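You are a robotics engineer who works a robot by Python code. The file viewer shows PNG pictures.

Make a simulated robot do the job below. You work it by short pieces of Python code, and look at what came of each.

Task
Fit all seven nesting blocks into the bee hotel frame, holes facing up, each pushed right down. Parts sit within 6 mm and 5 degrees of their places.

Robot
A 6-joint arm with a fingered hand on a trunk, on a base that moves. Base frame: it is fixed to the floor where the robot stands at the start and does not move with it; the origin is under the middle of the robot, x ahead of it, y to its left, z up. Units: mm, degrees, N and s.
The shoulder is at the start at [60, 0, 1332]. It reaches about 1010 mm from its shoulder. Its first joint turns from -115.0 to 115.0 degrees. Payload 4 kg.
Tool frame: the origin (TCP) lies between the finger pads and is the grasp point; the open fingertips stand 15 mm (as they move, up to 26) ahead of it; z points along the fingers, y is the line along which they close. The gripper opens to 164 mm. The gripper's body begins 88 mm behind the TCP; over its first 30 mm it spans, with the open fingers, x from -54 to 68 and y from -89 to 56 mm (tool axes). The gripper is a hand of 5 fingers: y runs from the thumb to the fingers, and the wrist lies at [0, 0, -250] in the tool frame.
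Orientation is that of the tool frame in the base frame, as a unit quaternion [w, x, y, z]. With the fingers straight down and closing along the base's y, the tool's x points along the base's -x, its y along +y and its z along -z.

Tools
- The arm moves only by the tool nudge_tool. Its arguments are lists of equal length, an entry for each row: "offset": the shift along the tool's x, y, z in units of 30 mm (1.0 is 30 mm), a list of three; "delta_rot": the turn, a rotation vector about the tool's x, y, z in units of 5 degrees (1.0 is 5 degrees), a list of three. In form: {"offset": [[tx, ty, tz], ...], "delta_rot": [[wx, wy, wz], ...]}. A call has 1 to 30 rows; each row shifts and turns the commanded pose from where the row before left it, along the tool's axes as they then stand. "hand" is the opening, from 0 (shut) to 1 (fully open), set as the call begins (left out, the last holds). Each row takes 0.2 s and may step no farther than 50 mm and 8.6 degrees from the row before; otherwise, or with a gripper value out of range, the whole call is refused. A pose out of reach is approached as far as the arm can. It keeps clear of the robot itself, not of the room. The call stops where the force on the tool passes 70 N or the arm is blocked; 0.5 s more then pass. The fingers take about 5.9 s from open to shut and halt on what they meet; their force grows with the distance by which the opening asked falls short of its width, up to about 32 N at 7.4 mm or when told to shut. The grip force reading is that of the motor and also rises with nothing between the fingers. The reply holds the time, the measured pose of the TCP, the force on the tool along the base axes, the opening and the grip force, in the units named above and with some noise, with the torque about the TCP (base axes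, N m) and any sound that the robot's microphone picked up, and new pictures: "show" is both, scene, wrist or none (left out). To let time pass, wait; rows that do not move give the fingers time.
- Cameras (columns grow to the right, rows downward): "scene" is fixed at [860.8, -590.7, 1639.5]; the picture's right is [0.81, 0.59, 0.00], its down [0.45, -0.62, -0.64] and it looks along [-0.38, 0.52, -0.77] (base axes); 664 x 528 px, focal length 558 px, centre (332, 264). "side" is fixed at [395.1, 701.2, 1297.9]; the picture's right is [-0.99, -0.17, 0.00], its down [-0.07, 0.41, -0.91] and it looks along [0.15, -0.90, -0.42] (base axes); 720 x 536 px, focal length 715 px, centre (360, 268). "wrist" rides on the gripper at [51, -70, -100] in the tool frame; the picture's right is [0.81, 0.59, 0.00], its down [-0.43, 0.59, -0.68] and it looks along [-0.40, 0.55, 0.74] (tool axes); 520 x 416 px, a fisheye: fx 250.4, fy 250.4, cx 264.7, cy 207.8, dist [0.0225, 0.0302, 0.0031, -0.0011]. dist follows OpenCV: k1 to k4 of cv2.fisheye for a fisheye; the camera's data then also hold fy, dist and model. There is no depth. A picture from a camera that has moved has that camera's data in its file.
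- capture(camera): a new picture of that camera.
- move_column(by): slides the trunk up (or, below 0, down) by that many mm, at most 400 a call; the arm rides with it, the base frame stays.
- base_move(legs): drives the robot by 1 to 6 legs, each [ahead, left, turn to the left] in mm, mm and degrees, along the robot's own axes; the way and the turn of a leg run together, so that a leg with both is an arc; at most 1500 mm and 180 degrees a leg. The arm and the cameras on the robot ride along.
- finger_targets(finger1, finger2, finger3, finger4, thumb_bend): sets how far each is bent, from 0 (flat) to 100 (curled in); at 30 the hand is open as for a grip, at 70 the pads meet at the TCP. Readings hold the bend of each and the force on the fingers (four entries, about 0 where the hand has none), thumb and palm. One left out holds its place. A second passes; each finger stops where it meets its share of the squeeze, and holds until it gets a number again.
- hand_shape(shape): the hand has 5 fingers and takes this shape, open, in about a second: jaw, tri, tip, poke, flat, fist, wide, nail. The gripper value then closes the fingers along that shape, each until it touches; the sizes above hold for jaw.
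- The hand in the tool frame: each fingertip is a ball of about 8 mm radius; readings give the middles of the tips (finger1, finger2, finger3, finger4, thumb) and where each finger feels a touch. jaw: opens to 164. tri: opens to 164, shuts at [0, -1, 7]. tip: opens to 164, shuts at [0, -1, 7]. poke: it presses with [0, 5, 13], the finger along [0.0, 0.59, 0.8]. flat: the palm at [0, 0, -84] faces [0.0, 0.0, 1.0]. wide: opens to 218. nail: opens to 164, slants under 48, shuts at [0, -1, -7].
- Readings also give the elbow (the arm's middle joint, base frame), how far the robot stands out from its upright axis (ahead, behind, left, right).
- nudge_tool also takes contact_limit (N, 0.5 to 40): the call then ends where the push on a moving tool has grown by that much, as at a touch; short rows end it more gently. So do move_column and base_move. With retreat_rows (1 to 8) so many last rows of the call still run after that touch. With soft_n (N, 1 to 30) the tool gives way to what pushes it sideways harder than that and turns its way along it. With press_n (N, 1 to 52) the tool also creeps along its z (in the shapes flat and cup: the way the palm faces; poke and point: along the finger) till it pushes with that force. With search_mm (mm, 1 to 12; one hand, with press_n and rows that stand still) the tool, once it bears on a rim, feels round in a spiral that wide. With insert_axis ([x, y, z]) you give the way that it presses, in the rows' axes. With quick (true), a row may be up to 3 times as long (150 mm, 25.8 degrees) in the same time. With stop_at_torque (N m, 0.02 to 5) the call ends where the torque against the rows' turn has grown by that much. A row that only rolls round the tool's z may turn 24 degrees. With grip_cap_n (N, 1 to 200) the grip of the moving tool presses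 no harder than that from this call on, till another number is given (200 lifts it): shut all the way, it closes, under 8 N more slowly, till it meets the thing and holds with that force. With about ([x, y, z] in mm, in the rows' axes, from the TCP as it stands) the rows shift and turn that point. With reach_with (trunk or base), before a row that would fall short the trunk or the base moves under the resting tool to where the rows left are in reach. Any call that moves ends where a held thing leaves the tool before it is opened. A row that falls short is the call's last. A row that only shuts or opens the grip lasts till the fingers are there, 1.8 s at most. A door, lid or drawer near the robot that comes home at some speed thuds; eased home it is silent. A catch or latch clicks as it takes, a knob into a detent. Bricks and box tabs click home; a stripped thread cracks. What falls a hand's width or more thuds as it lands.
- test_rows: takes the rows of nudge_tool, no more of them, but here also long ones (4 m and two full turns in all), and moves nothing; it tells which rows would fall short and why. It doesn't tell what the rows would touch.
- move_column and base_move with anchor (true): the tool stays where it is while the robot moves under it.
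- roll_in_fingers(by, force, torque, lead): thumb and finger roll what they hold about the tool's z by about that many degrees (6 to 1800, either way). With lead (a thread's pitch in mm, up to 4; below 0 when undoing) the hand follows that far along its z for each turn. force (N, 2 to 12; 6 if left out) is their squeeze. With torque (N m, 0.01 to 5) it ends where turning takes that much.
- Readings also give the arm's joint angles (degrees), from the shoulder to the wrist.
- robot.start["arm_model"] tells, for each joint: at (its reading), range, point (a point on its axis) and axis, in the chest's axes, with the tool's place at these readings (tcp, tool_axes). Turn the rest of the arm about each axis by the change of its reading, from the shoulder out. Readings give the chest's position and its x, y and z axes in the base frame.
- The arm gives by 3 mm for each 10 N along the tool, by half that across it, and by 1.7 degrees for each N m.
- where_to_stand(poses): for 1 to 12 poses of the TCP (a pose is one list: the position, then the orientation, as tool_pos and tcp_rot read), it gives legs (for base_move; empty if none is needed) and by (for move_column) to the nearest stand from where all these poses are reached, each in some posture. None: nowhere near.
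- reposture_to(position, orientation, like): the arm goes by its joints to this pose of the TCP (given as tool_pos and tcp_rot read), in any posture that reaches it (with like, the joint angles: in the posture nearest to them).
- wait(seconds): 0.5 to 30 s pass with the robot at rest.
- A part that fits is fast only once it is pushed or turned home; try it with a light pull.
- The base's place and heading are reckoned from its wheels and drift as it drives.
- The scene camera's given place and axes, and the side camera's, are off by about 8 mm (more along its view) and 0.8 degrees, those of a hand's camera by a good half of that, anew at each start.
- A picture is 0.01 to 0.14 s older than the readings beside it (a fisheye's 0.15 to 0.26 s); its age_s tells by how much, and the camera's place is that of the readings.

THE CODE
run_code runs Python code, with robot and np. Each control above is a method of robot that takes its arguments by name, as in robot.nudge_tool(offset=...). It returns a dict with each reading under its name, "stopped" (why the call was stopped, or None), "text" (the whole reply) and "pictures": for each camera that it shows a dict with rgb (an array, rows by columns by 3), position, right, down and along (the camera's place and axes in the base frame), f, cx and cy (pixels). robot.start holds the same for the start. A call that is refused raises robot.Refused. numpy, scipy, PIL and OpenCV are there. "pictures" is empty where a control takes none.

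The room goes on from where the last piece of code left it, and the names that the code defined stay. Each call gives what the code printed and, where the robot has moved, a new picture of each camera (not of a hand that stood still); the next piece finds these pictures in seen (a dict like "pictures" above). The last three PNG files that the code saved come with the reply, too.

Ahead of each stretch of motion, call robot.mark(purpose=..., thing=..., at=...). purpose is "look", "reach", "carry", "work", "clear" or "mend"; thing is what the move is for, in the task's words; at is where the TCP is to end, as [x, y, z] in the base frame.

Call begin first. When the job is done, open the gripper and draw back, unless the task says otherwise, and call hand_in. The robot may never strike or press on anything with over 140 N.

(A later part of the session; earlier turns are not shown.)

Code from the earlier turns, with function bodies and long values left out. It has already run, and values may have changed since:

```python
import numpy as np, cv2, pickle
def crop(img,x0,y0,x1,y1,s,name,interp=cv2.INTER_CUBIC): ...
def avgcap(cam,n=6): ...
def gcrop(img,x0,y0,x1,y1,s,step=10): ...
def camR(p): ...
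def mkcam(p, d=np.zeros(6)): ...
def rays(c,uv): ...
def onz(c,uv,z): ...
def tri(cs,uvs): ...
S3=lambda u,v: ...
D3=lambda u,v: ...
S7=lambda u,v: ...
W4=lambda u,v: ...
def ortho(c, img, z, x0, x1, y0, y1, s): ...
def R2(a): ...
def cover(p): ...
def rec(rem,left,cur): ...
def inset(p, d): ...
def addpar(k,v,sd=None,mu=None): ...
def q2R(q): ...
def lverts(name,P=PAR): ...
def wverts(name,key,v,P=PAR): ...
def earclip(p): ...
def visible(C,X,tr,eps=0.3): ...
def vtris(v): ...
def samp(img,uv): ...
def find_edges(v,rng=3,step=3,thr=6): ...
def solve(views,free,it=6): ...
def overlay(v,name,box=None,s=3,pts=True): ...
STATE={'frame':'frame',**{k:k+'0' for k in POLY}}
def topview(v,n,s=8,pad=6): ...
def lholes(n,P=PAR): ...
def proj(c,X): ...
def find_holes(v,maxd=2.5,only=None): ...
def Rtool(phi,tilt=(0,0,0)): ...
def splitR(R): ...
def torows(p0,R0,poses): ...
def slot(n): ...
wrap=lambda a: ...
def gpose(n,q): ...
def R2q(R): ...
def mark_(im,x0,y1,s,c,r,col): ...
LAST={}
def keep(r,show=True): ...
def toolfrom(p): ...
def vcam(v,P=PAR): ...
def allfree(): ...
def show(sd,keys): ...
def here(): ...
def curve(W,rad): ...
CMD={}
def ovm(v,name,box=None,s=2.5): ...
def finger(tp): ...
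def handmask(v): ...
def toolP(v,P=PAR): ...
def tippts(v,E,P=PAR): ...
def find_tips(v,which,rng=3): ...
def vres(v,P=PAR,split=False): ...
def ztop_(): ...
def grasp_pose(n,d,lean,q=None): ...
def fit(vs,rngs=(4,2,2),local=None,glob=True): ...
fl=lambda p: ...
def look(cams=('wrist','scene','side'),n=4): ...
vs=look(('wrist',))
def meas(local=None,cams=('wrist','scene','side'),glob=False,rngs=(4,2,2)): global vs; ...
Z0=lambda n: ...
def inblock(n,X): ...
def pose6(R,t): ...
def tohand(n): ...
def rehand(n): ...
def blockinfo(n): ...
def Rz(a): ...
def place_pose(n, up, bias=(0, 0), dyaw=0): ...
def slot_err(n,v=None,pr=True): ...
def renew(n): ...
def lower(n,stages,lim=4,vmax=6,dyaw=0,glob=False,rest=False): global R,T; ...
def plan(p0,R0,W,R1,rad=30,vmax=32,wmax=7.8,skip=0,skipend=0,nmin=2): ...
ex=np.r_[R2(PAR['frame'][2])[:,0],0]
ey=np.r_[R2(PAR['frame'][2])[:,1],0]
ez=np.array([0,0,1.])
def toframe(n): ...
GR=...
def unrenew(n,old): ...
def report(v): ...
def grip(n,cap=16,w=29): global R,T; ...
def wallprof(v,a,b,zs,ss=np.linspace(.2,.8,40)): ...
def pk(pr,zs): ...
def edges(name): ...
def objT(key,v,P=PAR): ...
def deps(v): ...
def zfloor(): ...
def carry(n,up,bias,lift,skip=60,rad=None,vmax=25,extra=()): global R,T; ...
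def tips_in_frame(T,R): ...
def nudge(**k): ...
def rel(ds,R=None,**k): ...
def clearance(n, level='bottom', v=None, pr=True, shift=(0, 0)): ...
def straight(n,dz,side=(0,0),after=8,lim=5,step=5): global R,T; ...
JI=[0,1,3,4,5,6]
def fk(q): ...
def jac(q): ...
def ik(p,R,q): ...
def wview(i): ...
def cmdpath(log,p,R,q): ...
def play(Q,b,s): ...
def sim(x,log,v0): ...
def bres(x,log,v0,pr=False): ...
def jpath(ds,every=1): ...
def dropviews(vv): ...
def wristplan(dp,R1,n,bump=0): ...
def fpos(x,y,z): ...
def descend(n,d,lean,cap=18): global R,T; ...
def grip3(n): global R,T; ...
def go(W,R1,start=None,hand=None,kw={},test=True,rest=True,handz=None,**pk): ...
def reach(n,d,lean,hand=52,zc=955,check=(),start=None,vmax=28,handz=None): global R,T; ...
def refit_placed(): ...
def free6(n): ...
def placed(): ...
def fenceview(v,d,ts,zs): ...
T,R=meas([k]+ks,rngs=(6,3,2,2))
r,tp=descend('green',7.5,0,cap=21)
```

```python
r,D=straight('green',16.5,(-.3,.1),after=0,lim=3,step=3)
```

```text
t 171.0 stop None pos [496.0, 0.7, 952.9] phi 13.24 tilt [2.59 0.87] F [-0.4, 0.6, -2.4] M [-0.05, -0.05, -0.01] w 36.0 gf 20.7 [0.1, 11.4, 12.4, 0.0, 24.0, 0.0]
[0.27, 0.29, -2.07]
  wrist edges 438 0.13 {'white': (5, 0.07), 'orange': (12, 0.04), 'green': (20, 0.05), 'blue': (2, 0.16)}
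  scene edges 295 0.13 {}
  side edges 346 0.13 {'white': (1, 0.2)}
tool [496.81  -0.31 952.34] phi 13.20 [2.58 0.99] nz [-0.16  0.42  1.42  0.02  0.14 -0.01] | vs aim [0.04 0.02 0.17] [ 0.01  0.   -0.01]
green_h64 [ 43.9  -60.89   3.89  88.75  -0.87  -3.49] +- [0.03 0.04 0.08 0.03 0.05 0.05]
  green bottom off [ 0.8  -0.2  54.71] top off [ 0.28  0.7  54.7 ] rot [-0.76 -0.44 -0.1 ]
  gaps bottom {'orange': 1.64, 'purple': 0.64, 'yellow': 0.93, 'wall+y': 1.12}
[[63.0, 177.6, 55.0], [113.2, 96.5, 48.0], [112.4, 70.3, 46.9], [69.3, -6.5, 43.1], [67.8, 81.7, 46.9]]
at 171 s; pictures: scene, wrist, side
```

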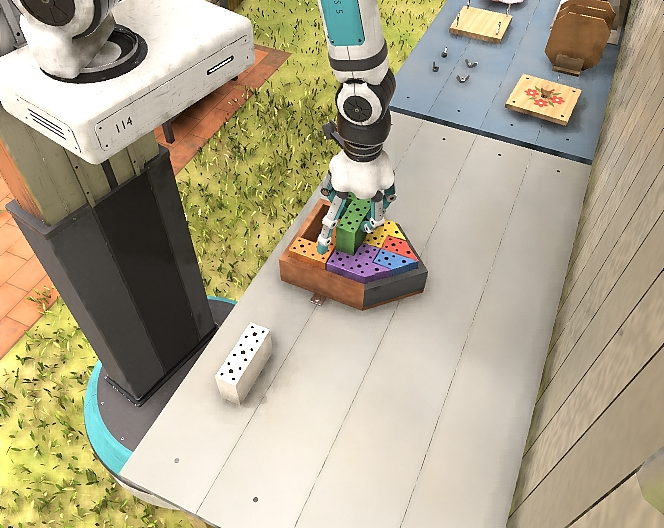

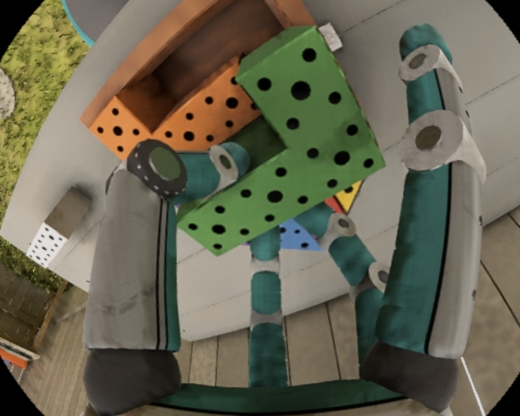

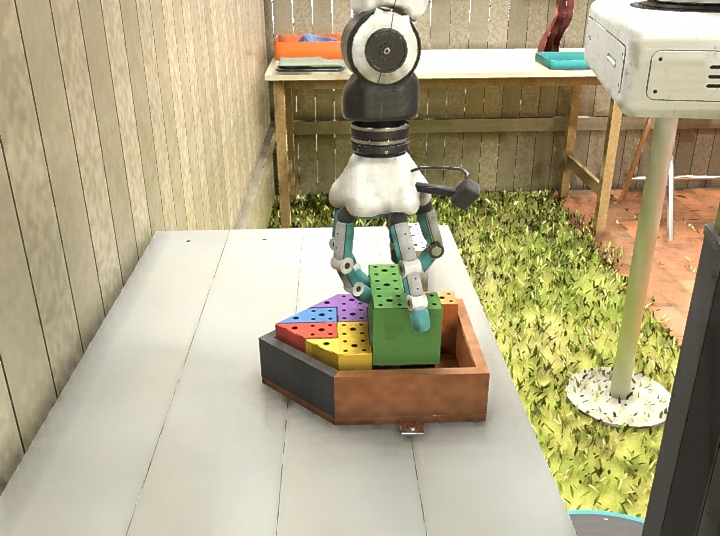

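```python
r,D=straight('green',34.5,(0,0),after=4,lim=4,step=4.5)
```

```text
t 173.2 stop None pos [496.7, -0.5, 917.6] phi 13.24 tilt [2.59 0.87] F [-0.5, 0.5, -2.5] M [-0.04, -0.05, -0.02] w 35.7 gf 21.3 [0.0, 11.2, 11.8, 0.0, 23.2, 0.1]
[0.33, -0.04, -2.12]
  wrist edges 623 0.13 {'white': (2, 0.02), 'orange': (9, 0.06), 'purple': (5, 0.18), 'green': (20, 0.04), 'blue': (4, 0.17), 'red': (2, 0.03), 'yellow': (3, 0.07)}
  scene edges 282 0.13 {}
  side edges 326 0.13 {}
tool [496.02  -0.18 918.21] phi 13.21 [2.57 0.95] nz [ 1.33  0.97  0.9  -0.11  0.06  0.02] | vs aim [-0.79  0.13  0.37] [-0.01 -0.04  0.01]
green_h65 [ 43.93 -60.72   3.94  88.8   -0.79  -3.49] +- [0.03 0.03 0.09 0.02 0.07 0.05]
  green bottom off [ 0.12  0.09 20.57] top off [-0.35  1.   20.56] rot [-0.78 -0.4  -0.05]
  gaps bottom {'orange': 1.46, 'purple': 0.92, 'yellow': 1.66, 'wall+y': 0.87}
[[62.2, 177.9, 20.9], [112.5, 96.8, 13.9], [111.7, 70.6, 12.7], [68.6, -6.2, 9.0], [67.0, 82.0, 12.8]]
at 173 s; pictures: scene, wrist, side
```

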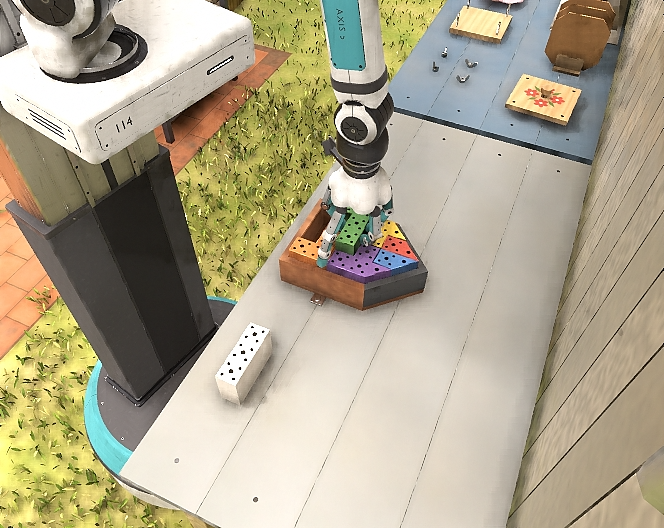

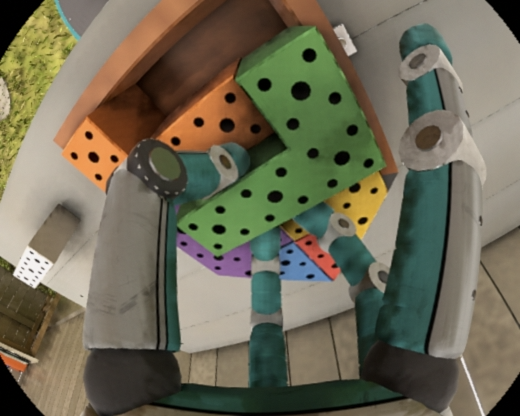

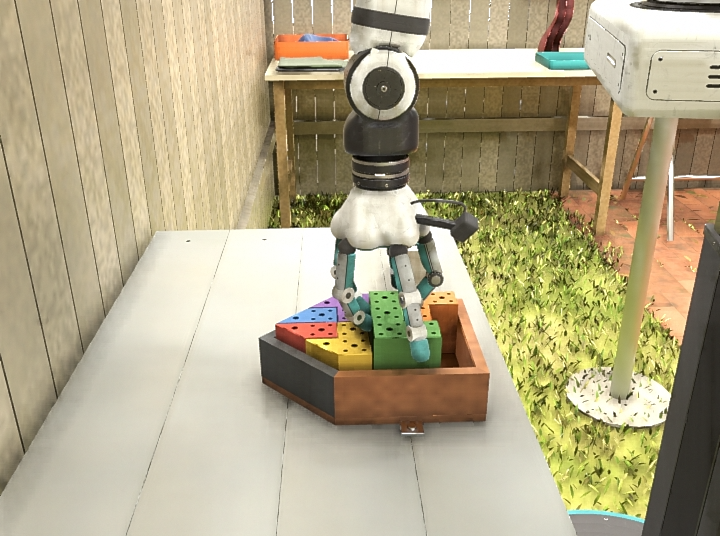

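```python
kg=toframe('green')
robot.mark(purpose='work',thing='green nesting block',at=fl(T-2*ez+15*ey))
r=keep(nudge(**Z0(1),hand=42/164)); print([l for l in r['text'].split('\n') if l.split(':')[0] not in robot.start])
r=keep(robot.wait(seconds=.5)); print([l for l in r['text'].split('\n') if l.split(':')[0] not in robot.start])
ks=[renew(n) for n in placed()]; T,R=meas(ks,rngs=(5,3,2,2)); D=free6('green'); print(tips_in_frame(T,R).round(1).tolist())
for n in placed(): slot_err(n)
```

```text
t 174.5 stop None pos [496.8, -1.0, 917.9] phi 13.24 tilt [2.59 0.87] F [0.4, 0.5, 0.9] M [0.02, 0.01, 0.03] w 44.2 gf 0.1 [0.1, 0.0, 0.0, 0.0, 0.0, 0.0]
['mean force: [0.02, -0.31, -0.79]', "joints allow a turn about the tool's z of: [170.0, -170.0]"]
t 175.0 stop None pos [496.9, -1.0, 917.9] phi 13.24 tilt [2.59 0.87] F [1.3, -0.3, 0.1] M [0.02, 0.0, 0.0] w 44.3 gf 0.1 [0.0, 0.0, 0.0, 0.0, 0.0, 0.1]
['mean force: [-0.11, 0.14, 0.02]']
  wrist edges 560 0.13 {'white': (2, 0.08), 'orange': (8, 0.03), 'purple': (10, 0.05), 'green': (17, 0.03), 'blue': (4, 0.13), 'red': (2, 0.08), 'yellow': (6, 0.12)}
  scene edges 264 0.13 {}
  side edges 315 0.13 {}
tool [496.12  -0.7  918.64] phi 13.19 [2.62 1.  ] nz [ 0.21  0.3   0.45  0.1   0.11 -0.03] | vs aim [-0.69 -0.39  0.8 ] [ 0.04  0.01 -0.01]
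orange_in67 [397.29   4.04 -78.21] +- [0.05 0.06 0.04]
purple_in68 [ 580.14    7.15 -167.35] +- [0.11 0.1  0.09]
green_in69 [447.3  -59.45  11.95] +- [0.05 0.04 0.03]
blue_in70 [ 616.31   14.73 -167.65] +- [0.1  0.17 0.2 ]
red_in71 [ 609.03   49.29 -167.42] +- [0.13 0.18 0.22]
yellow_in72 [582.51   6.41 102.06] +- [0.07 0.12 0.1 ]
  green bottom off [-0.62 -1.4   0.03] top off [-0.54 -1.52  0.03] rot [ 0.09  0.06 -0.06]
[[57.7, 192.9, 35.3], [118.8, 100.4, 14.0], [118.1, 65.4, 12.5], [62.1, -27.9, 22.6], [65.1, 81.6, 13.4]]
  orange bottom off [-0.65 -0.91  0.  ] top off [-0.65 -0.91  0.  ] rot [ 0.    0.   -0.23]
  purple bottom off [-0.06 -0.54  0.  ] top off [-0.06 -0.54  0.  ] rot [0.   0.   0.62]
  green bottom off [-0.54 -1.52  0.  ] top off [-0.54 -1.52  0.  ] rot [ 0.    0.   -0.08]
  blue bottom off [ 0.69 -0.28  0.  ] top off [ 0.69 -0.28  0.  ] rot [0.   0.   0.32]
  red bottom off [ 0.85 -1.05  0.  ] top off [ 0.85 -1.05  0.  ] rot [0.   0.   0.56]
  yellow bottom off [ 1.69 -1.15  0.  ] top off [ 1.69 -1.15  0.  ] rot [0.   0.   0.04]
at 175 s; pictures: scene, wrist, side
```

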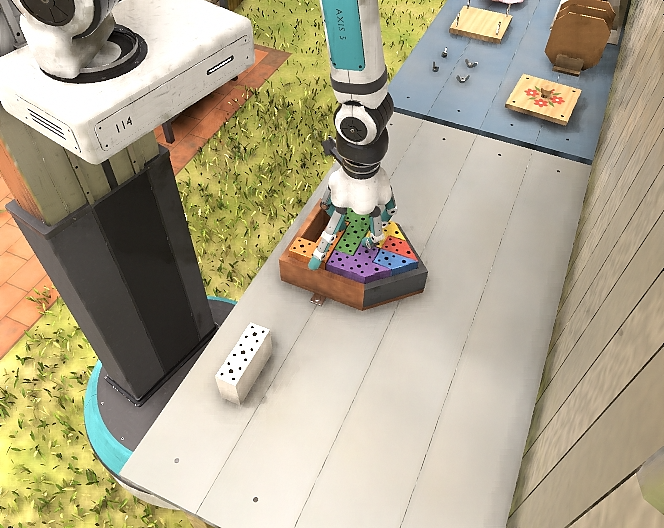

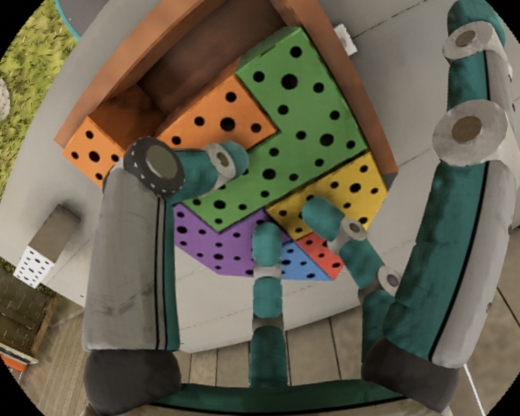

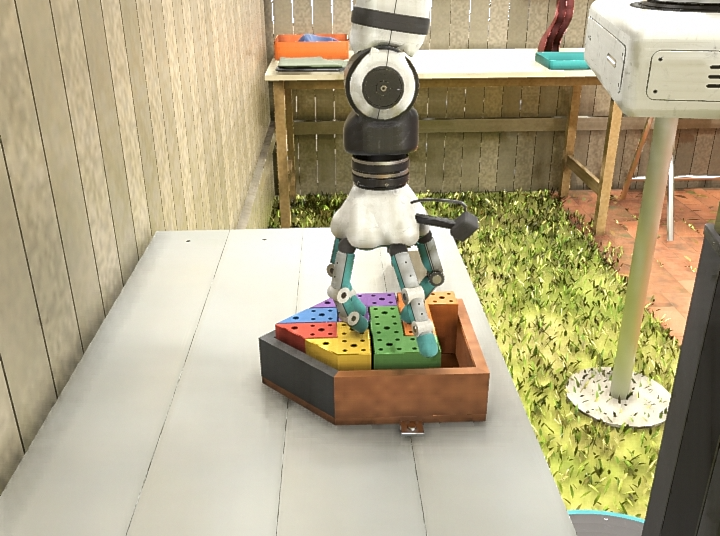

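```python
r=rel([.4*ez-1.6*ex+3*ey]*3+[0*ez]*2+[-1.5*ez]*7,hand=14/164,contact_limit=10)
ks=[renew(n) for n in placed()]; T,R=meas(ks,rngs=(4,3,2,2)); print(tips_in_frame(T,R).round(1).tolist()); D=free6('green')
assert r['stopped'] and abs(D[:,2].mean())<.7
reach('white',6.5,-5,check=placed(),zc=950)
```

```text
t 177.8 stop stopped in row 11: the force on the tool changed by as much as was asked; the commanded pose now lies on the row's line, as far along as the tool got pos [490.6, 8.1, 916.4] phi 13.24 tilt [2.59 0.87] F [-0.3, 0.0, 3.5] M [-0.03, -0.03, 0.01] w 14.2 gf 0.1 [0.1, 0.1, 2.5, 0.1, 0.4, 0.0]
  wrist edges 545 0.13 {'white': (2, 0.01), 'orange': (12, 0.03), 'purple': (7, 0.04), 'green': (13, 0.07), 'blue': (2, 0.12), 'red': (2, 0.02), 'yellow': (4, 0.1)}
  scene edges 272 0.13 {}
  side edges 309 0.13 {}
tool [490.78   7.48 916.58] phi 13.19 [2.6  0.98] nz [ 0.47 -0.11  0.41  0.1   0.15 -0.04] | vs aim [-6.02  7.79 -1.26] [ 0.02 -0.   -0.01]
orange_in73 [397.32   4.   -78.22] +- [0.05 0.06 0.04]
purple_in74 [ 580.08    7.2  -167.3 ] +- [0.11 0.1  0.1 ]
green_in75 [447.34 -59.51  11.96] +- [0.06 0.04 0.04]
blue_in76 [ 616.37   14.67 -167.79] +- [0.12 0.18 0.25]
red_in77 [ 609.05   49.33 -167.35] +- [0.14 0.2  0.24]
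yellow_in78 [582.62   6.58 102.18] +- [0.09 0.13 0.12]
[[53.0, 200.6, 32.5], [103.6, 100.0, 10.9], [102.5, 82.1, 10.3], [58.5, -23.1, 23.3], [77.3, 90.4, 10.3]]
  green bottom off [-0.57 -1.36  0.07] top off [-0.55 -1.55  0.07] rot [ 0.16  0.01 -0.03]
t 181.6 stop None pos [493.8, -296.2, 913.1] phi 12.11 tilt [-4.46 -0.96] F [1.0, -0.1, 0.7] M [0.03, -0.02, 0.02] w 51.8 gf 0.1 [0.0, 0.0, 0.0, 0.0, 0.1, 0.0]
  rest F [-0.4, 0.8, -0.4] M [-0.01, 0.02, 0.03] q [14.1, 42.5, 0.0, 134.3, -75.6, 4.2, 49.4]
  rows 15 aim [ 493.38 -296.8   916.5 ]
  wrist edges 145 0.12 {'white': (15, 0.04)}
  scene edges 267 0.13 {}
  side edges 420 0.13 {'white': (1, 0.13)}
tool [ 492.47 -296.11  914.42] phi 12.03 [-4.49 -0.92] nz [-0.32  1.69  0.12  0.04  0.08 -0.03] | vs aim [-0.91  0.69 -2.08] [ 0.4   0.12 -0.1 ]
white_t79 [ 519.3  -346.84  102.13] +- [0.09 0.08 0.08]
orange_in73 [397.3    4.04 -78.19] +- [0.07 0.09 0.07]
purple_in74 [ 580.16    7.35 -167.33] +- [0.11 0.13 0.12]
green_in75 [447.43 -59.62  12.06] +- [0.08 0.07 0.06]
blue_in76 [ 616.31   14.88 -167.65] +- [0.15 0.24 0.3 ]
red_in77 [ 609.02   49.41 -167.3 ] +- [0.16 0.24 0.29]
yellow_in78 [582.63   6.65 102.22] +- [0.07 0.15 0.12]
moved by [-0.04  0.01  0.  ]
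  orange bottom off [-0.62 -0.91  0.  ] top off [-0.62 -0.91  0.  ] rot [ 0.    0.   -0.22]
  purple bottom off [ 0.02 -0.38  0.  ] top off [ 0.02 -0.38  0.  ] rot [0.   0.   0.65]
  green bottom off [-0.56 -1.64  0.  ] top off [-0.56 -1.64  0.  ] rot [0.   0.   0.04]
  blue bottom off [ 0.73 -0.13  0.  ] top off [ 0.73 -0.13  0.  ] rot [0.   0.   0.32]
  red bottom off [ 0.91 -1.03  0.  ] top off [ 0.91 -1.03  0.  ] rot [0.   0.   0.67]
  yellow bottom off [ 1.75 -1.06  0.  ] top off [ 1.75 -1.06  0.  ] rot [0.  0.  0.2]
tri [[111.1, -36.6, -9.6], [19.3, 26.6, 6.2], [-19.9, 26.5, 7.4], [-112.8, -35.6, -11.2], [-0.3, -33.7, 7.1]]
at 182 s; pictures: scene, wrist, side
```

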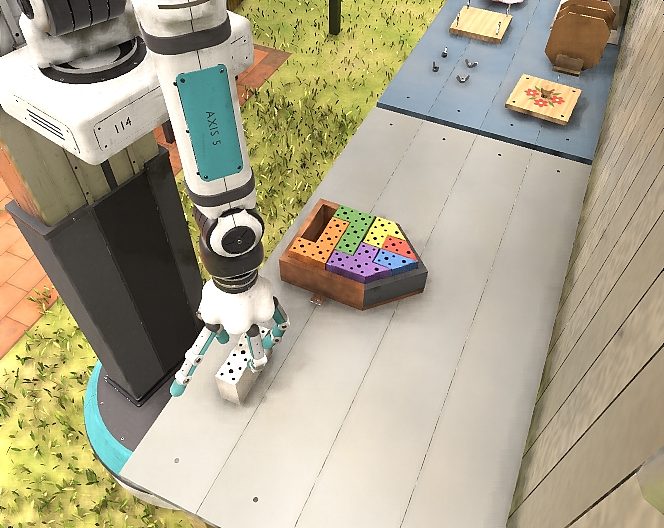

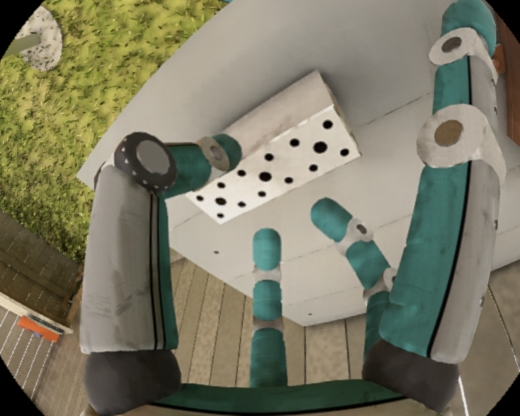

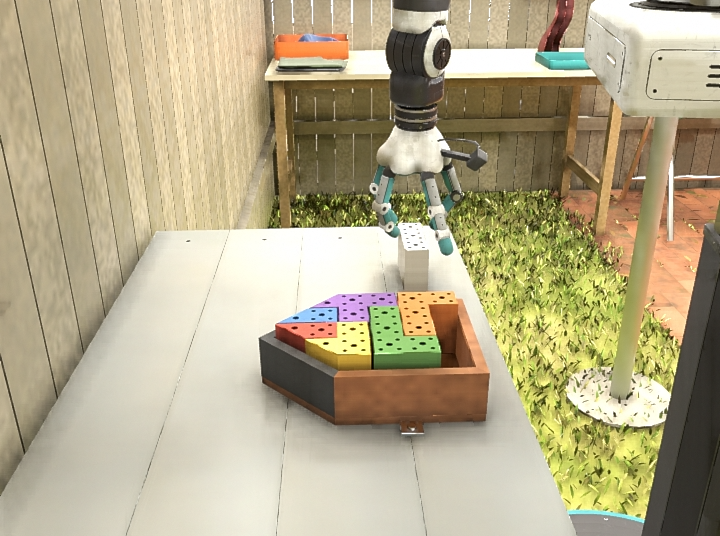

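```python
r,tp=descend('white',7,-5,cap=18); dropviews(vs); print(LAST['joint angles'])
assert not r['stopped'] and np.linalg.norm((T-CMD['p'])[:2])<2.0 and tp[[1,2,4],2].max()<-3.5
grip('white',cap=18,w=0)
Ph,Rh=place_pose('white',80,(-2,1)); ps=plan(T,R,[T+108*ez,np.r_[Ph[:2],T[2]+108],Ph],Rh,rad=[(40,60),(45,18)],skip=45,skipend=8,vmax=25)
q=np.array(LAST['joint angles'])[JI]
for p_,R_ in ps+[(Ph-u*ez,Rh) for u in(20,40,62)]: q=ik(p_,R_,q); print(q[2:].round(),end=' ')
```

```text
t 184.7 stop None pos [494.9, -296.8, 888.5] phi 11.95 tilt [-5.08 -1.35] F [0.0, -0.8, -0.1] M [0.03, 0.01, 0.02] w 51.8 gf 0.0 [0.0, 0.1, 0.1, 0.1, 0.1, 0.1]
  rows 6 aim [ 493.38 -296.8   888.  ]
  wrist edges 157 0.13 {'white': (15, 0.04)}
  scene edges 259 0.12 {}
  side edges 418 0.13 {}
tool [ 494.93 -297.37  887.98] phi 11.99 [-4.98 -1.07] nz [ 0.05  0.66 -0.41  0.09  0.13  0.09] | vs aim [ 1.55 -0.57 -0.02] [-0.09 -0.03 -0.14]
[[165.1, 49.8, -1.4], [72.1, -13.2, -8.9], [33.0, -13.0, -6.6], [-57.8, 49.3, 20.1], [52.7, 47.2, -8.1]]
[13.9, 47.6, 0.0, 131.9, -112.8, 4.9, 87.0]
t 186.2 stop None pos [494.9, -296.3, 888.7] phi 11.95 tilt [-5.08 -1.35] F [0.4, -0.2, 0.5] M [0.01, 0.0, 0.04] w 35.4 gf 18.0 [0.0, 9.2, 8.8, 0.1, 18.0, 0.0]
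t 186.7 stop None pos [494.9, -296.3, 888.7] phi 11.95 tilt [-5.08 -1.35] F [0.1, 0.7, -0.3] M [0.01, 0.01, -0.01] w 34.9 gf 18.1 [0.1, 9.0, 9.2, 0.0, 18.1, 0.0]
[[95.8, -31.4, 1.8], [12.9, 20.4, 5.1], [-11.4, 19.9, 5.9], [-96.6, -30.9, 2.4], [-0.3, -25.6, 6.8]]
  wrist edges 149 0.13 {'white': (15, 0.04)}
  scene edges 258 0.12 {}
  side edges 405 0.13 {}
tool [ 494.75 -296.38  888.  ] phi 12.01 [-5.06 -1.11] nz [ 0.01  1.2  -0.51  0.02  0.09  0.06] | vs aim [ 1.37  0.42 -0.  ] [-0.17 -0.07 -0.12]
white_h80 [  54.51   15.57   -3.   -179.69   -5.58   -0.86] +- [0.04 0.05 0.07 0.05 0.05 0.06]
 block [ 522.23 -345.83  822.07] [102.32  -0.39  -0.87] tips [[66.9, -5.1, -8.7], [42.6, -4.5, -7.1], [53.8, 41.0, -8.5]]
[ 132. -101.    5.   75.] [134. -80.   5.  54.] [136. -52.   6.  26.] [137. -34.   8.   9.] [139. -27.  11.   3.] [141. -26.  12.   6.] [143. -27.  12.  11.] [144. -27.  12.  16.] [144. -28.  12.  21.] [145. -27.  12.  25.] [145. -26.  12.  29.] [145. -24.  13.  32.] [144. -22.  14.  35.] [143. -20.  15.  38.] [142. -18.  16.  40.] [140. -16.  16.  42.] [139. -16.  16.  45.] [138. -17.  15.  46.] [137. -21.  13.  50.] [136. -26.  10.  55.] [134. -34.   8.  63.]
at 187 s; pictures: scene, wrist, side
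```

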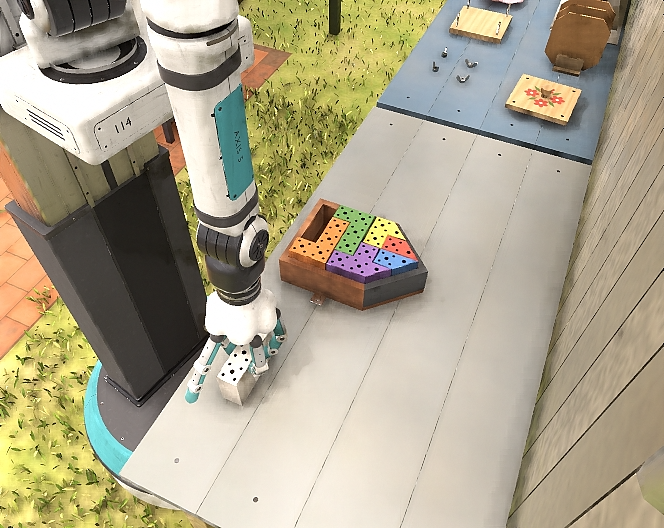

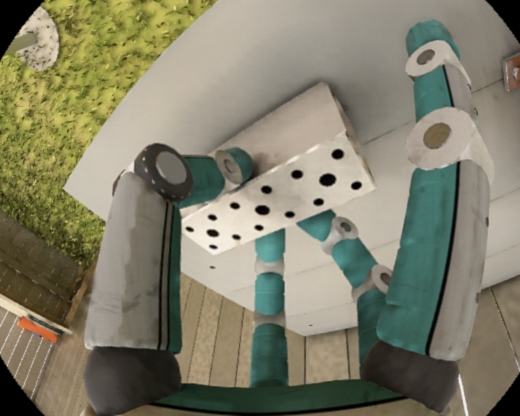

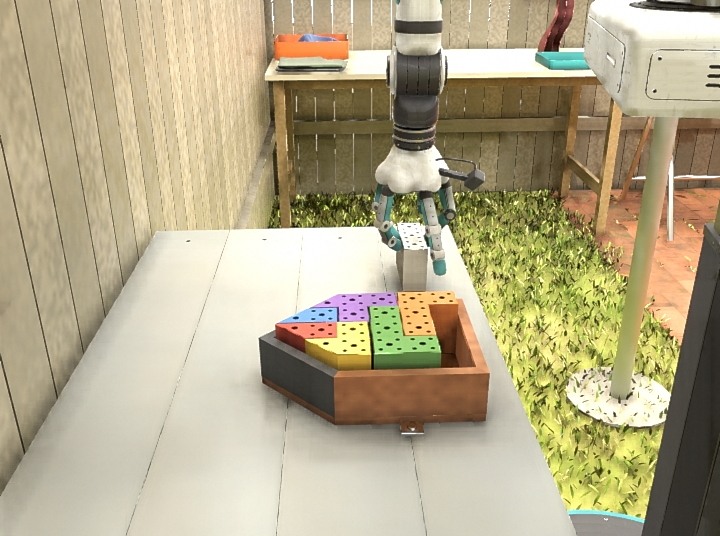

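```python
robot.mark(purpose='carry',thing='white nesting block',at=fl(place_pose('white',0)[0]))
a_=T+108*ez+8*ex; b_=np.r_[Ph[:2],T[2]+108]
r=go([a_,(a_+b_)/2+28*ex,b_,Ph],Rh,start=(T,R),rad=[(45,60),70,(45,18)],skip=45,skipend=8,vmax=19)
k=rehand('white'); T,R=meas([k]+[STATE[n] for n in placed()],rngs=(5,3,2,2)); refit_placed(); blockinfo('white'); slot_err('white'); clearance('white'); ovm(vs[0],'a.png')
```

```text
t 192.6 stop None pos [416.6, -7.7, 976.3] phi 12.11 tilt [-5.64 -0.6 ] F [0.1, -0.4, -1.2] M [0.02, 0.02, 0.02] w 34.2 gf 18.3 [0.0, 11.1, 9.9, 0.0, 20.8, 0.0]
  rest F [-0.8, -0.3, -1.4] M [0.01, 0.01, -0.01] q [-40.7, 30.4, 0.0, 139.2, -19.2, 14.4, 47.4]
  rows 24 aim [419.08  -7.09 977.21]
  wrist edges 251 0.12 {'white': (14, 0.04), 'purple': (4, 0.05), 'blue': (2, 0.03), 'yellow': (7, 0.03)}
  scene edges 219 0.12 {}
  side edges 405 0.24 {}
tool [417.47  -9.32 976.81] phi 12.15 [-5.69 -0.57] nz [ 0.37  0.45 -0.15  0.03  0.05 -0.01] | vs aim [-1.61 -2.23 -0.4 ] [-0.06 -0.21  0.41]
white_h81 [  54.71   14.39   -3.24 -179.93   -5.39   -0.73] +- [0.04 0.06 0.07 0.04 0.06 0.05]
orange_in73 [397.27   4.02 -78.19] +- [0.07 0.1  0.08]
purple_in74 [ 580.17    7.27 -167.35] +- [0.1  0.11 0.11]
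green_in75 [447.44 -59.63  12.07] +- [0.08 0.07 0.06]
blue_in76 [ 616.3    14.9  -167.68] +- [0.14 0.22 0.27]
red_in77 [ 609.01   49.45 -167.26] +- [0.16 0.24 0.29]
yellow_in78 [582.61   6.72 102.23] +- [0.07 0.12 0.1 ]
 block [443.24 -60.14 910.96] [102.19   0.28  -0.09] tips [[66.9, -4.7, -9.4], [40.4, -4.3, -7.2], [54.3, 40.2, -8.5]]
  white bottom off [-4.89 -1.35 79.25] top off [-5.   -1.02 79.25] rot [-0.28 -0.09  0.16]
  gaps bottom {'orange': 0.43, 'green': 5.41, 'wall+y': 2.28, 'wall-x': -4.06}
at 193 s; pictures: scene, wrist, side, a.png
```

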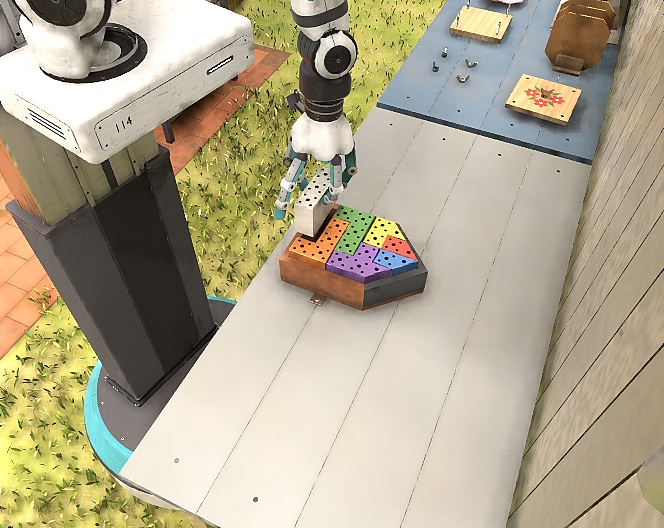

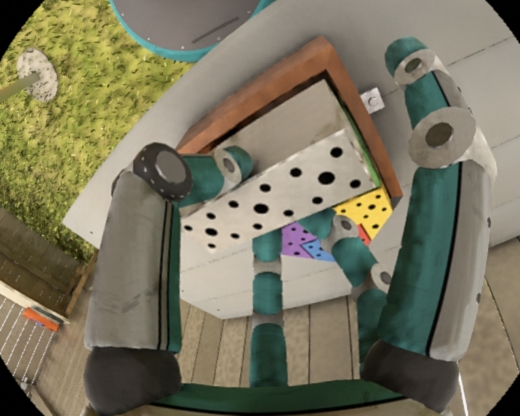

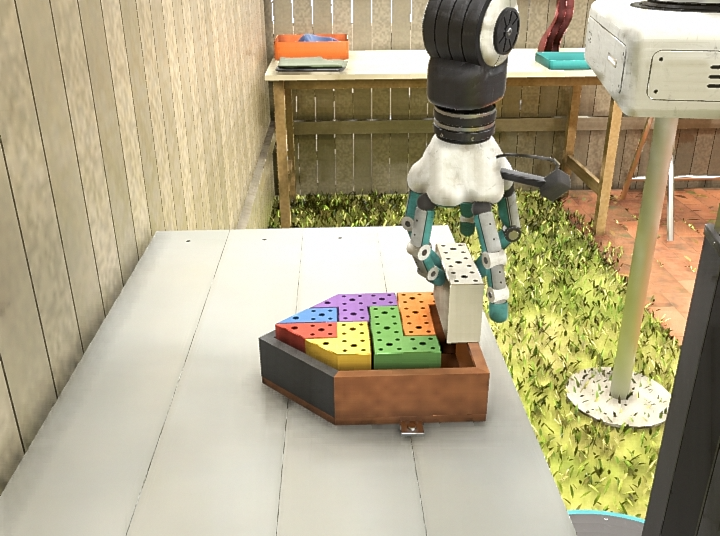

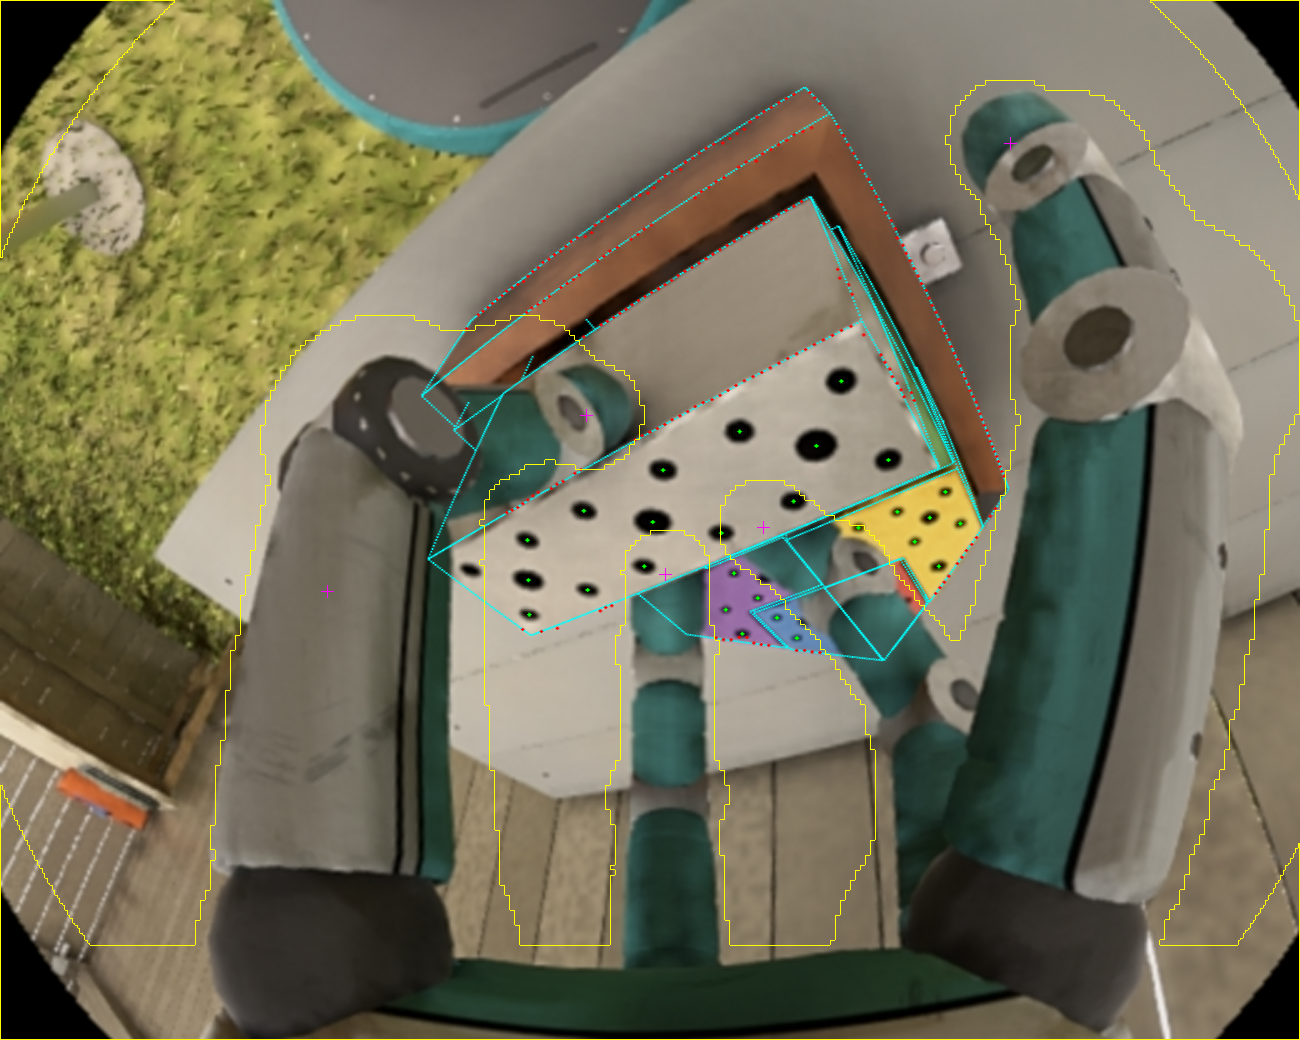

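```python
D=lower('white',[(70,(-2.8,0)),(65,(-2.3,0)),(59,(-.3,-.2)),(57,(-.2,-.2))],vmax=3.5,lim=3,rest=True); c=clearance('white')
```

```text
t 195.1 stop None pos [421.4, -6.4, 954.4] phi 11.95 tilt [-5.35 -0.23] F [0.8, -0.2, -1.7] M [0.03, 0.02, -0.03] w 33.9 gf 18.1 [0.0, 10.9, 10.2, 0.0, 20.9, 0.0]
  rest F [0.1, -0.6, -1.9] M [0.01, -0.03, -0.01] q [-40.2, 34.8, 0.0, 137.2, -21.0, 11.9, 48.8]
  rows 9 aim [422.    -7.53 954.56]
  wrist edges 279 0.12 {'white': (14, 0.04), 'purple': (6, 0.04), 'green': (3, 0.04), 'blue': (6, 0.06), 'yellow': (6, 0.04)}
  scene edges 208 0.13 {}
  side edges 360 0.16 {}
tool [421.32  -6.97 954.71] phi 12.20 [-5.35 -0.31] nz [-0.26 -1.34  0.93  0.03  0.01  0.04] | vs aim [-0.68  0.57  0.15] [0.08 0.11 0.21]
white_h82 [  54.77   14.24   -3.66 -180.08   -5.63   -0.4 ] +- [0.03 0.05 0.07 0.04 0.05 0.05]
  white bottom off [-1.24  0.82 57.06] top off [-0.75  0.42 57.05] rot [0.33 0.42 0.05]
  gaps bottom {'orange': 1.54, 'green': 1.72, 'wall+y': 0.15, 'wall-x': -0.31}
at 196 s; pictures: scene, wrist, side
```

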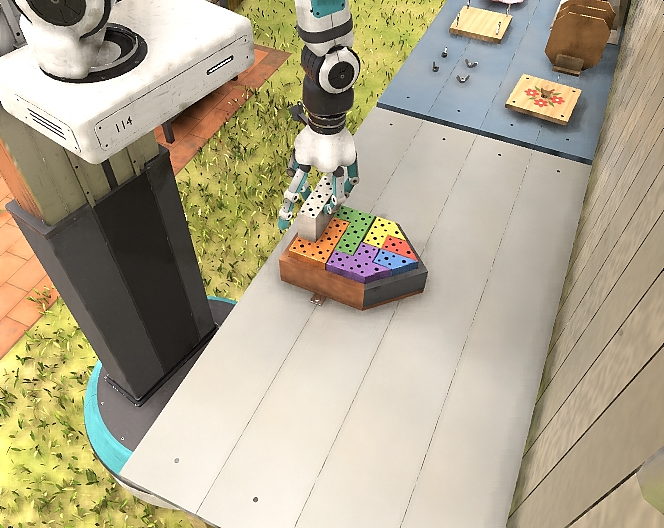

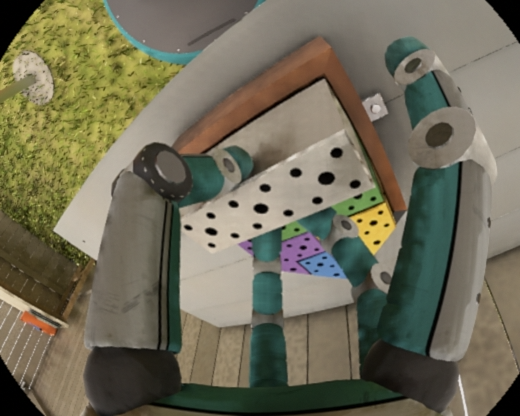

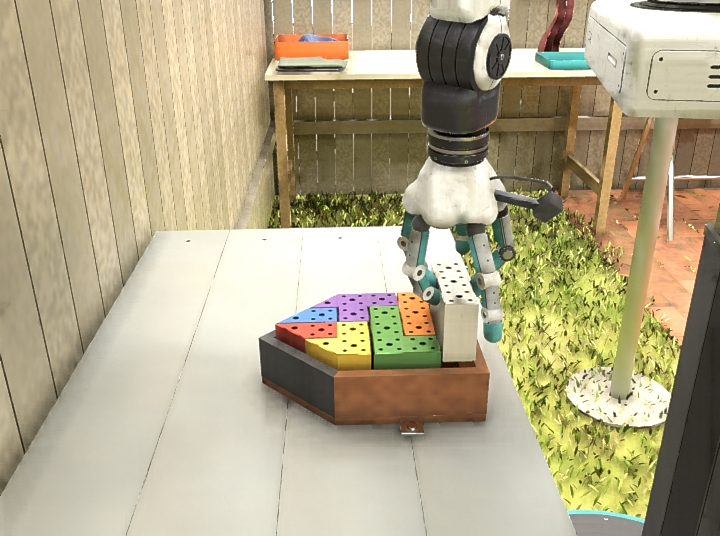

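```python
r,D=straight('white',4,(1.3,-1.1),after=0,lim=3,step=1.5)
```

```text
t 196.8 stop None pos [420.8, -8.3, 950.3] phi 12.11 tilt [-5.35 -0.24] F [0.0, 0.6, -1.6] M [0.01, 0.04, 0.03] w 34.2 gf 17.8 [0.0, 10.8, 10.8, 0.0, 21.6, 0.0]
[0.09, -0.03, -1.63]
  wrist edges 278 0.12 {'white': (14, 0.04), 'purple': (6, 0.06), 'green': (3, 0.07), 'blue': (6, 0.05), 'yellow': (6, 0.07)}
  scene edges 203 0.12 {}
  side edges 360 0.24 {}
tool [422.77  -8.15 949.29] phi 12.16 [-5.36 -0.34] nz [ 0.05 -0.13  0.46  0.05 -0.07  0.1 ] | vs aim [-0.05 -0.38 -1.41] [-0.01 -0.03 -0.04]
white_h83 [  54.78   14.25   -3.67 -180.09   -5.62   -0.41] +- [0.04 0.05 0.07 0.05 0.06 0.05]
  white bottom off [-0.02 -0.68 51.62] top off [ 0.43 -1.04 51.62] rot [0.31 0.38 0.01]
  gaps bottom {'orange': 0.35, 'green': 0.49, 'wall+y': 1.66, 'wall-x': 0.96}
[[-7.6, 177.7, 37.4], [40.6, 103.2, 42.5], [41.9, 74.6, 44.8], [-7.1, 0.5, 54.2], [-3.9, 89.2, 43.3]]
at 197 s; pictures: scene, wrist, side
```

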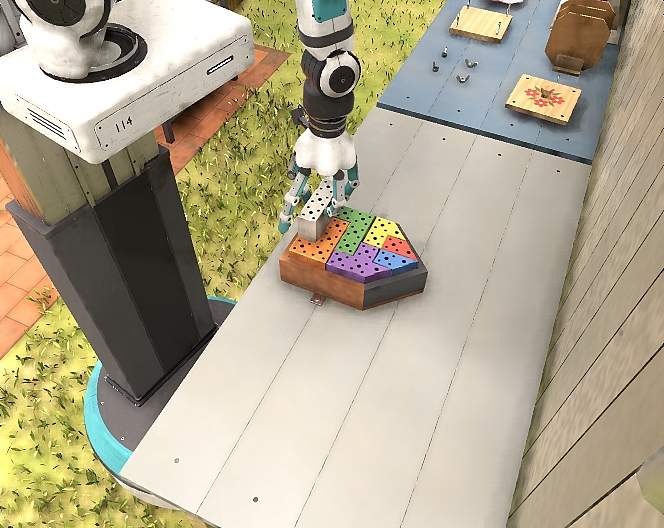

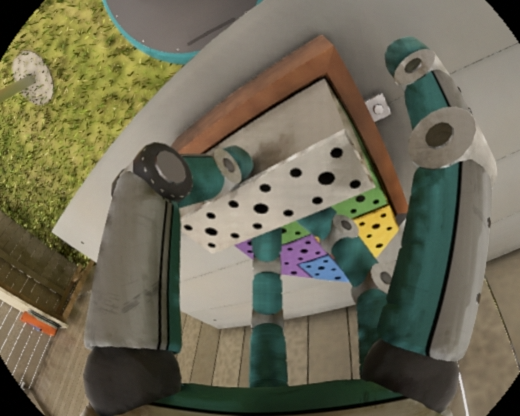

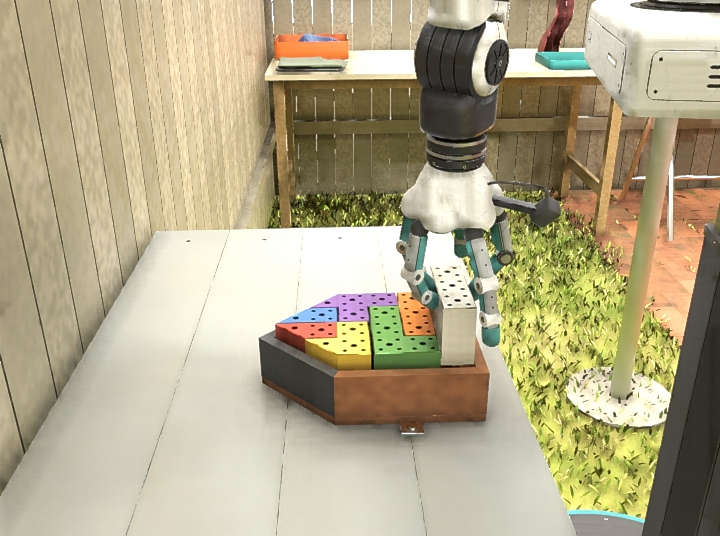

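```python
r,D=straight('white',30,(-.3,.3),after=6,lim=4,step=4)
```

```text
t 199.0 stop None pos [421.7, -6.9, 919.8] phi 12.11 tilt [-5.35 -0.24] F [0.1, -0.1, -1.1] M [-0.02, -0.01, -0.02] w 34.2 gf 18.0 [0.0, 10.9, 11.0, 0.0, 21.8, 0.1]
[-0.02, -0.51, -1.52]
  wrist edges 261 0.13 {'white': (14, 0.06), 'orange': (2, 0.05), 'purple': (9, 0.07), 'green': (7, 0.08), 'blue': (5, 0.05), 'red': (1, 0.06), 'yellow': (4, 0.07)}
  scene edges 192 0.13 {}
  side edges 317 0.25 {}
tool [422.47  -7.77 920.49] phi 12.24 [-5.34 -0.26] nz [0.25 0.6  1.24 0.1  0.01 0.17] | vs aim [0.06 0.16 1.2 ] [0.02 0.08 0.08]
white_h84 [  54.87   14.1    -3.28 -180.27   -5.34   -0.62] +- [0.03 0.05 0.07 0.04 0.05 0.12]
  white bottom off [-0.03 -0.53 22.88] top off [ 0.24 -0.6  22.88] rot [ 0.06  0.23 -0.1 ]
  gaps bottom {'orange': 0.46, 'green': 0.41, 'wall+y': 1.49, 'wall-x': 0.87}
[[-8.0, 178.2, 8.7], [40.3, 103.7, 13.6], [41.7, 75.1, 16.0], [-7.2, 0.9, 25.4], [-4.1, 89.6, 14.5]]
at 199 s; pictures: scene, wrist, side
```

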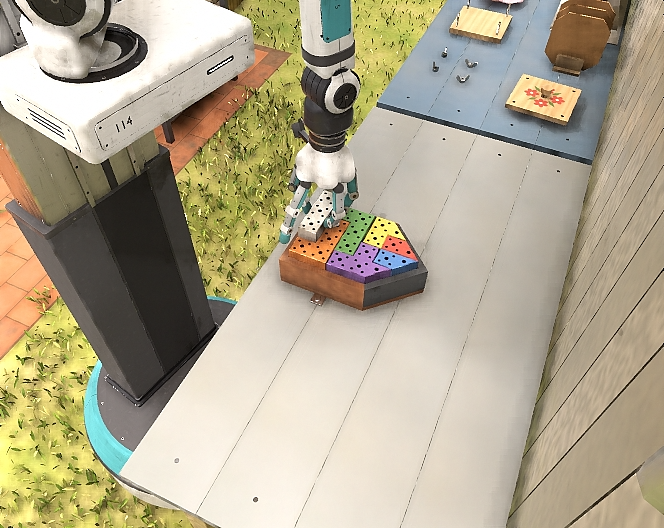

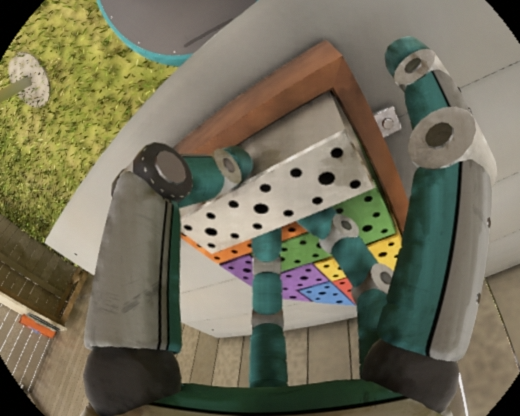

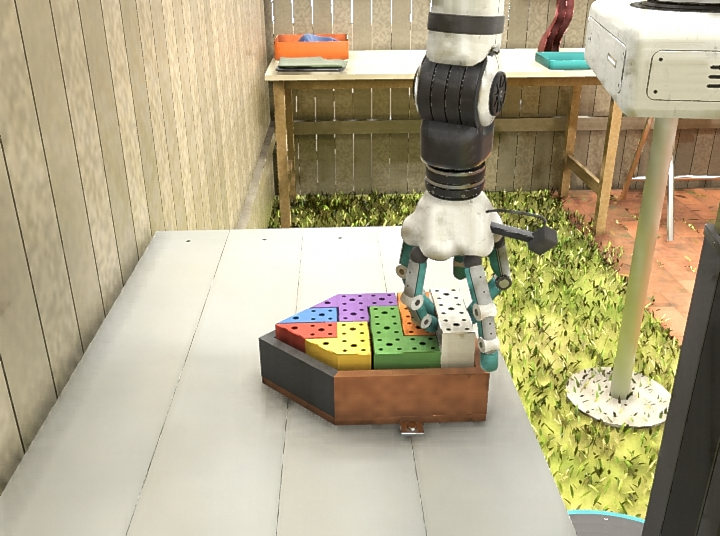

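```python
kw_=toframe('white')
robot.mark(purpose='work',thing='white nesting block',at=fl(T-3.5*ez))
r=rel([-1.2*ez]+[0*ez]*5,hand=42/164); print([l for l in r['text'].split('\n') if l.split(':')[0] not in robot.start])
r=keep(robot.wait(seconds=.5)); print([l for l in r['text'].split('\n') if l.split(':')[0] not in robot.start])
ks=[renew(n) for n in placed()]; T,R=meas(ks,rngs=(5,3,2,2)); D=free6('white'); print(tips_in_frame(T,R).round(1).tolist())
```

```text
t 200.5 stop None pos [423.1, -7.6, 919.5] phi 12.11 tilt [-5.35 -0.24] F [1.1, 0.9, 0.4] M [0.0, -0.01, 0.0] w 41.9 gf 0.1 [0.1, 0.0, 0.0, 0.0, 0.0, 0.0]
['mean force: [0.27, -0.15, -0.09]', "joints allow a turn about the tool's z of: [110.0, -230.0]"]
t 201.0 stop None pos [423.0, -7.6, 919.5] phi 12.11 tilt [-5.35 -0.24] F [0.8, 0.7, 0.0] M [-0.02, 0.02, 0.0] w 41.9 gf 0.2 [0.0, 0.0, 0.1, 0.1, 0.0, 0.1]
['mean force: [0.19, 0.44, -0.2]']
  wrist edges 219 0.13 {'white': (12, 0.04), 'orange': (9, 0.03), 'purple': (10, 0.04), 'green': (10, 0.06), 'blue': (5, 0.04), 'red': (2, 0.02), 'yellow': (4, 0.04)}
  scene edges 196 0.12 {}
  side edges 325 0.13 {}
tool [422.96  -7.94 919.59] phi 12.20 [-5.4  -0.29] nz [ 1.49 -0.26  0.39  0.09 -0.02  0.07] | vs aim [ 0.54 -0.02  0.29] [-0.04  0.05  0.03]
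white_in86 [448.39 -59.48 101.99] +- [0.06 0.05 0.05]
orange_in87 [397.22   3.81 -78.04] +- [0.1  0.1  0.08]
purple_in88 [ 580.15    7.29 -167.3 ] +- [0.09 0.1  0.09]
green_in89 [447.09 -59.11  11.58] +- [0.07 0.05 0.05]
blue_in90 [ 616.36   14.74 -167.74] +- [0.11 0.18 0.21]
red_in91 [ 608.96   49.55 -167.22] +- [0.15 0.21 0.26]
yellow_in92 [582.6    6.66 102.19] +- [0.07 0.12 0.11]
  white bottom off [ 0.8  -1.63 -0.01] top off [ 0.48 -1.71 -0.01] rot [ 0.06 -0.28 -0.02]
[[-14.6, 203.2, 21.3], [44.5, 107.0, 12.9], [46.0, 71.7, 14.7], [-14.4, -21.6, 43.1], [-7.0, 89.8, 14.4]]
at 201 s; pictures: scene, wrist, side
```

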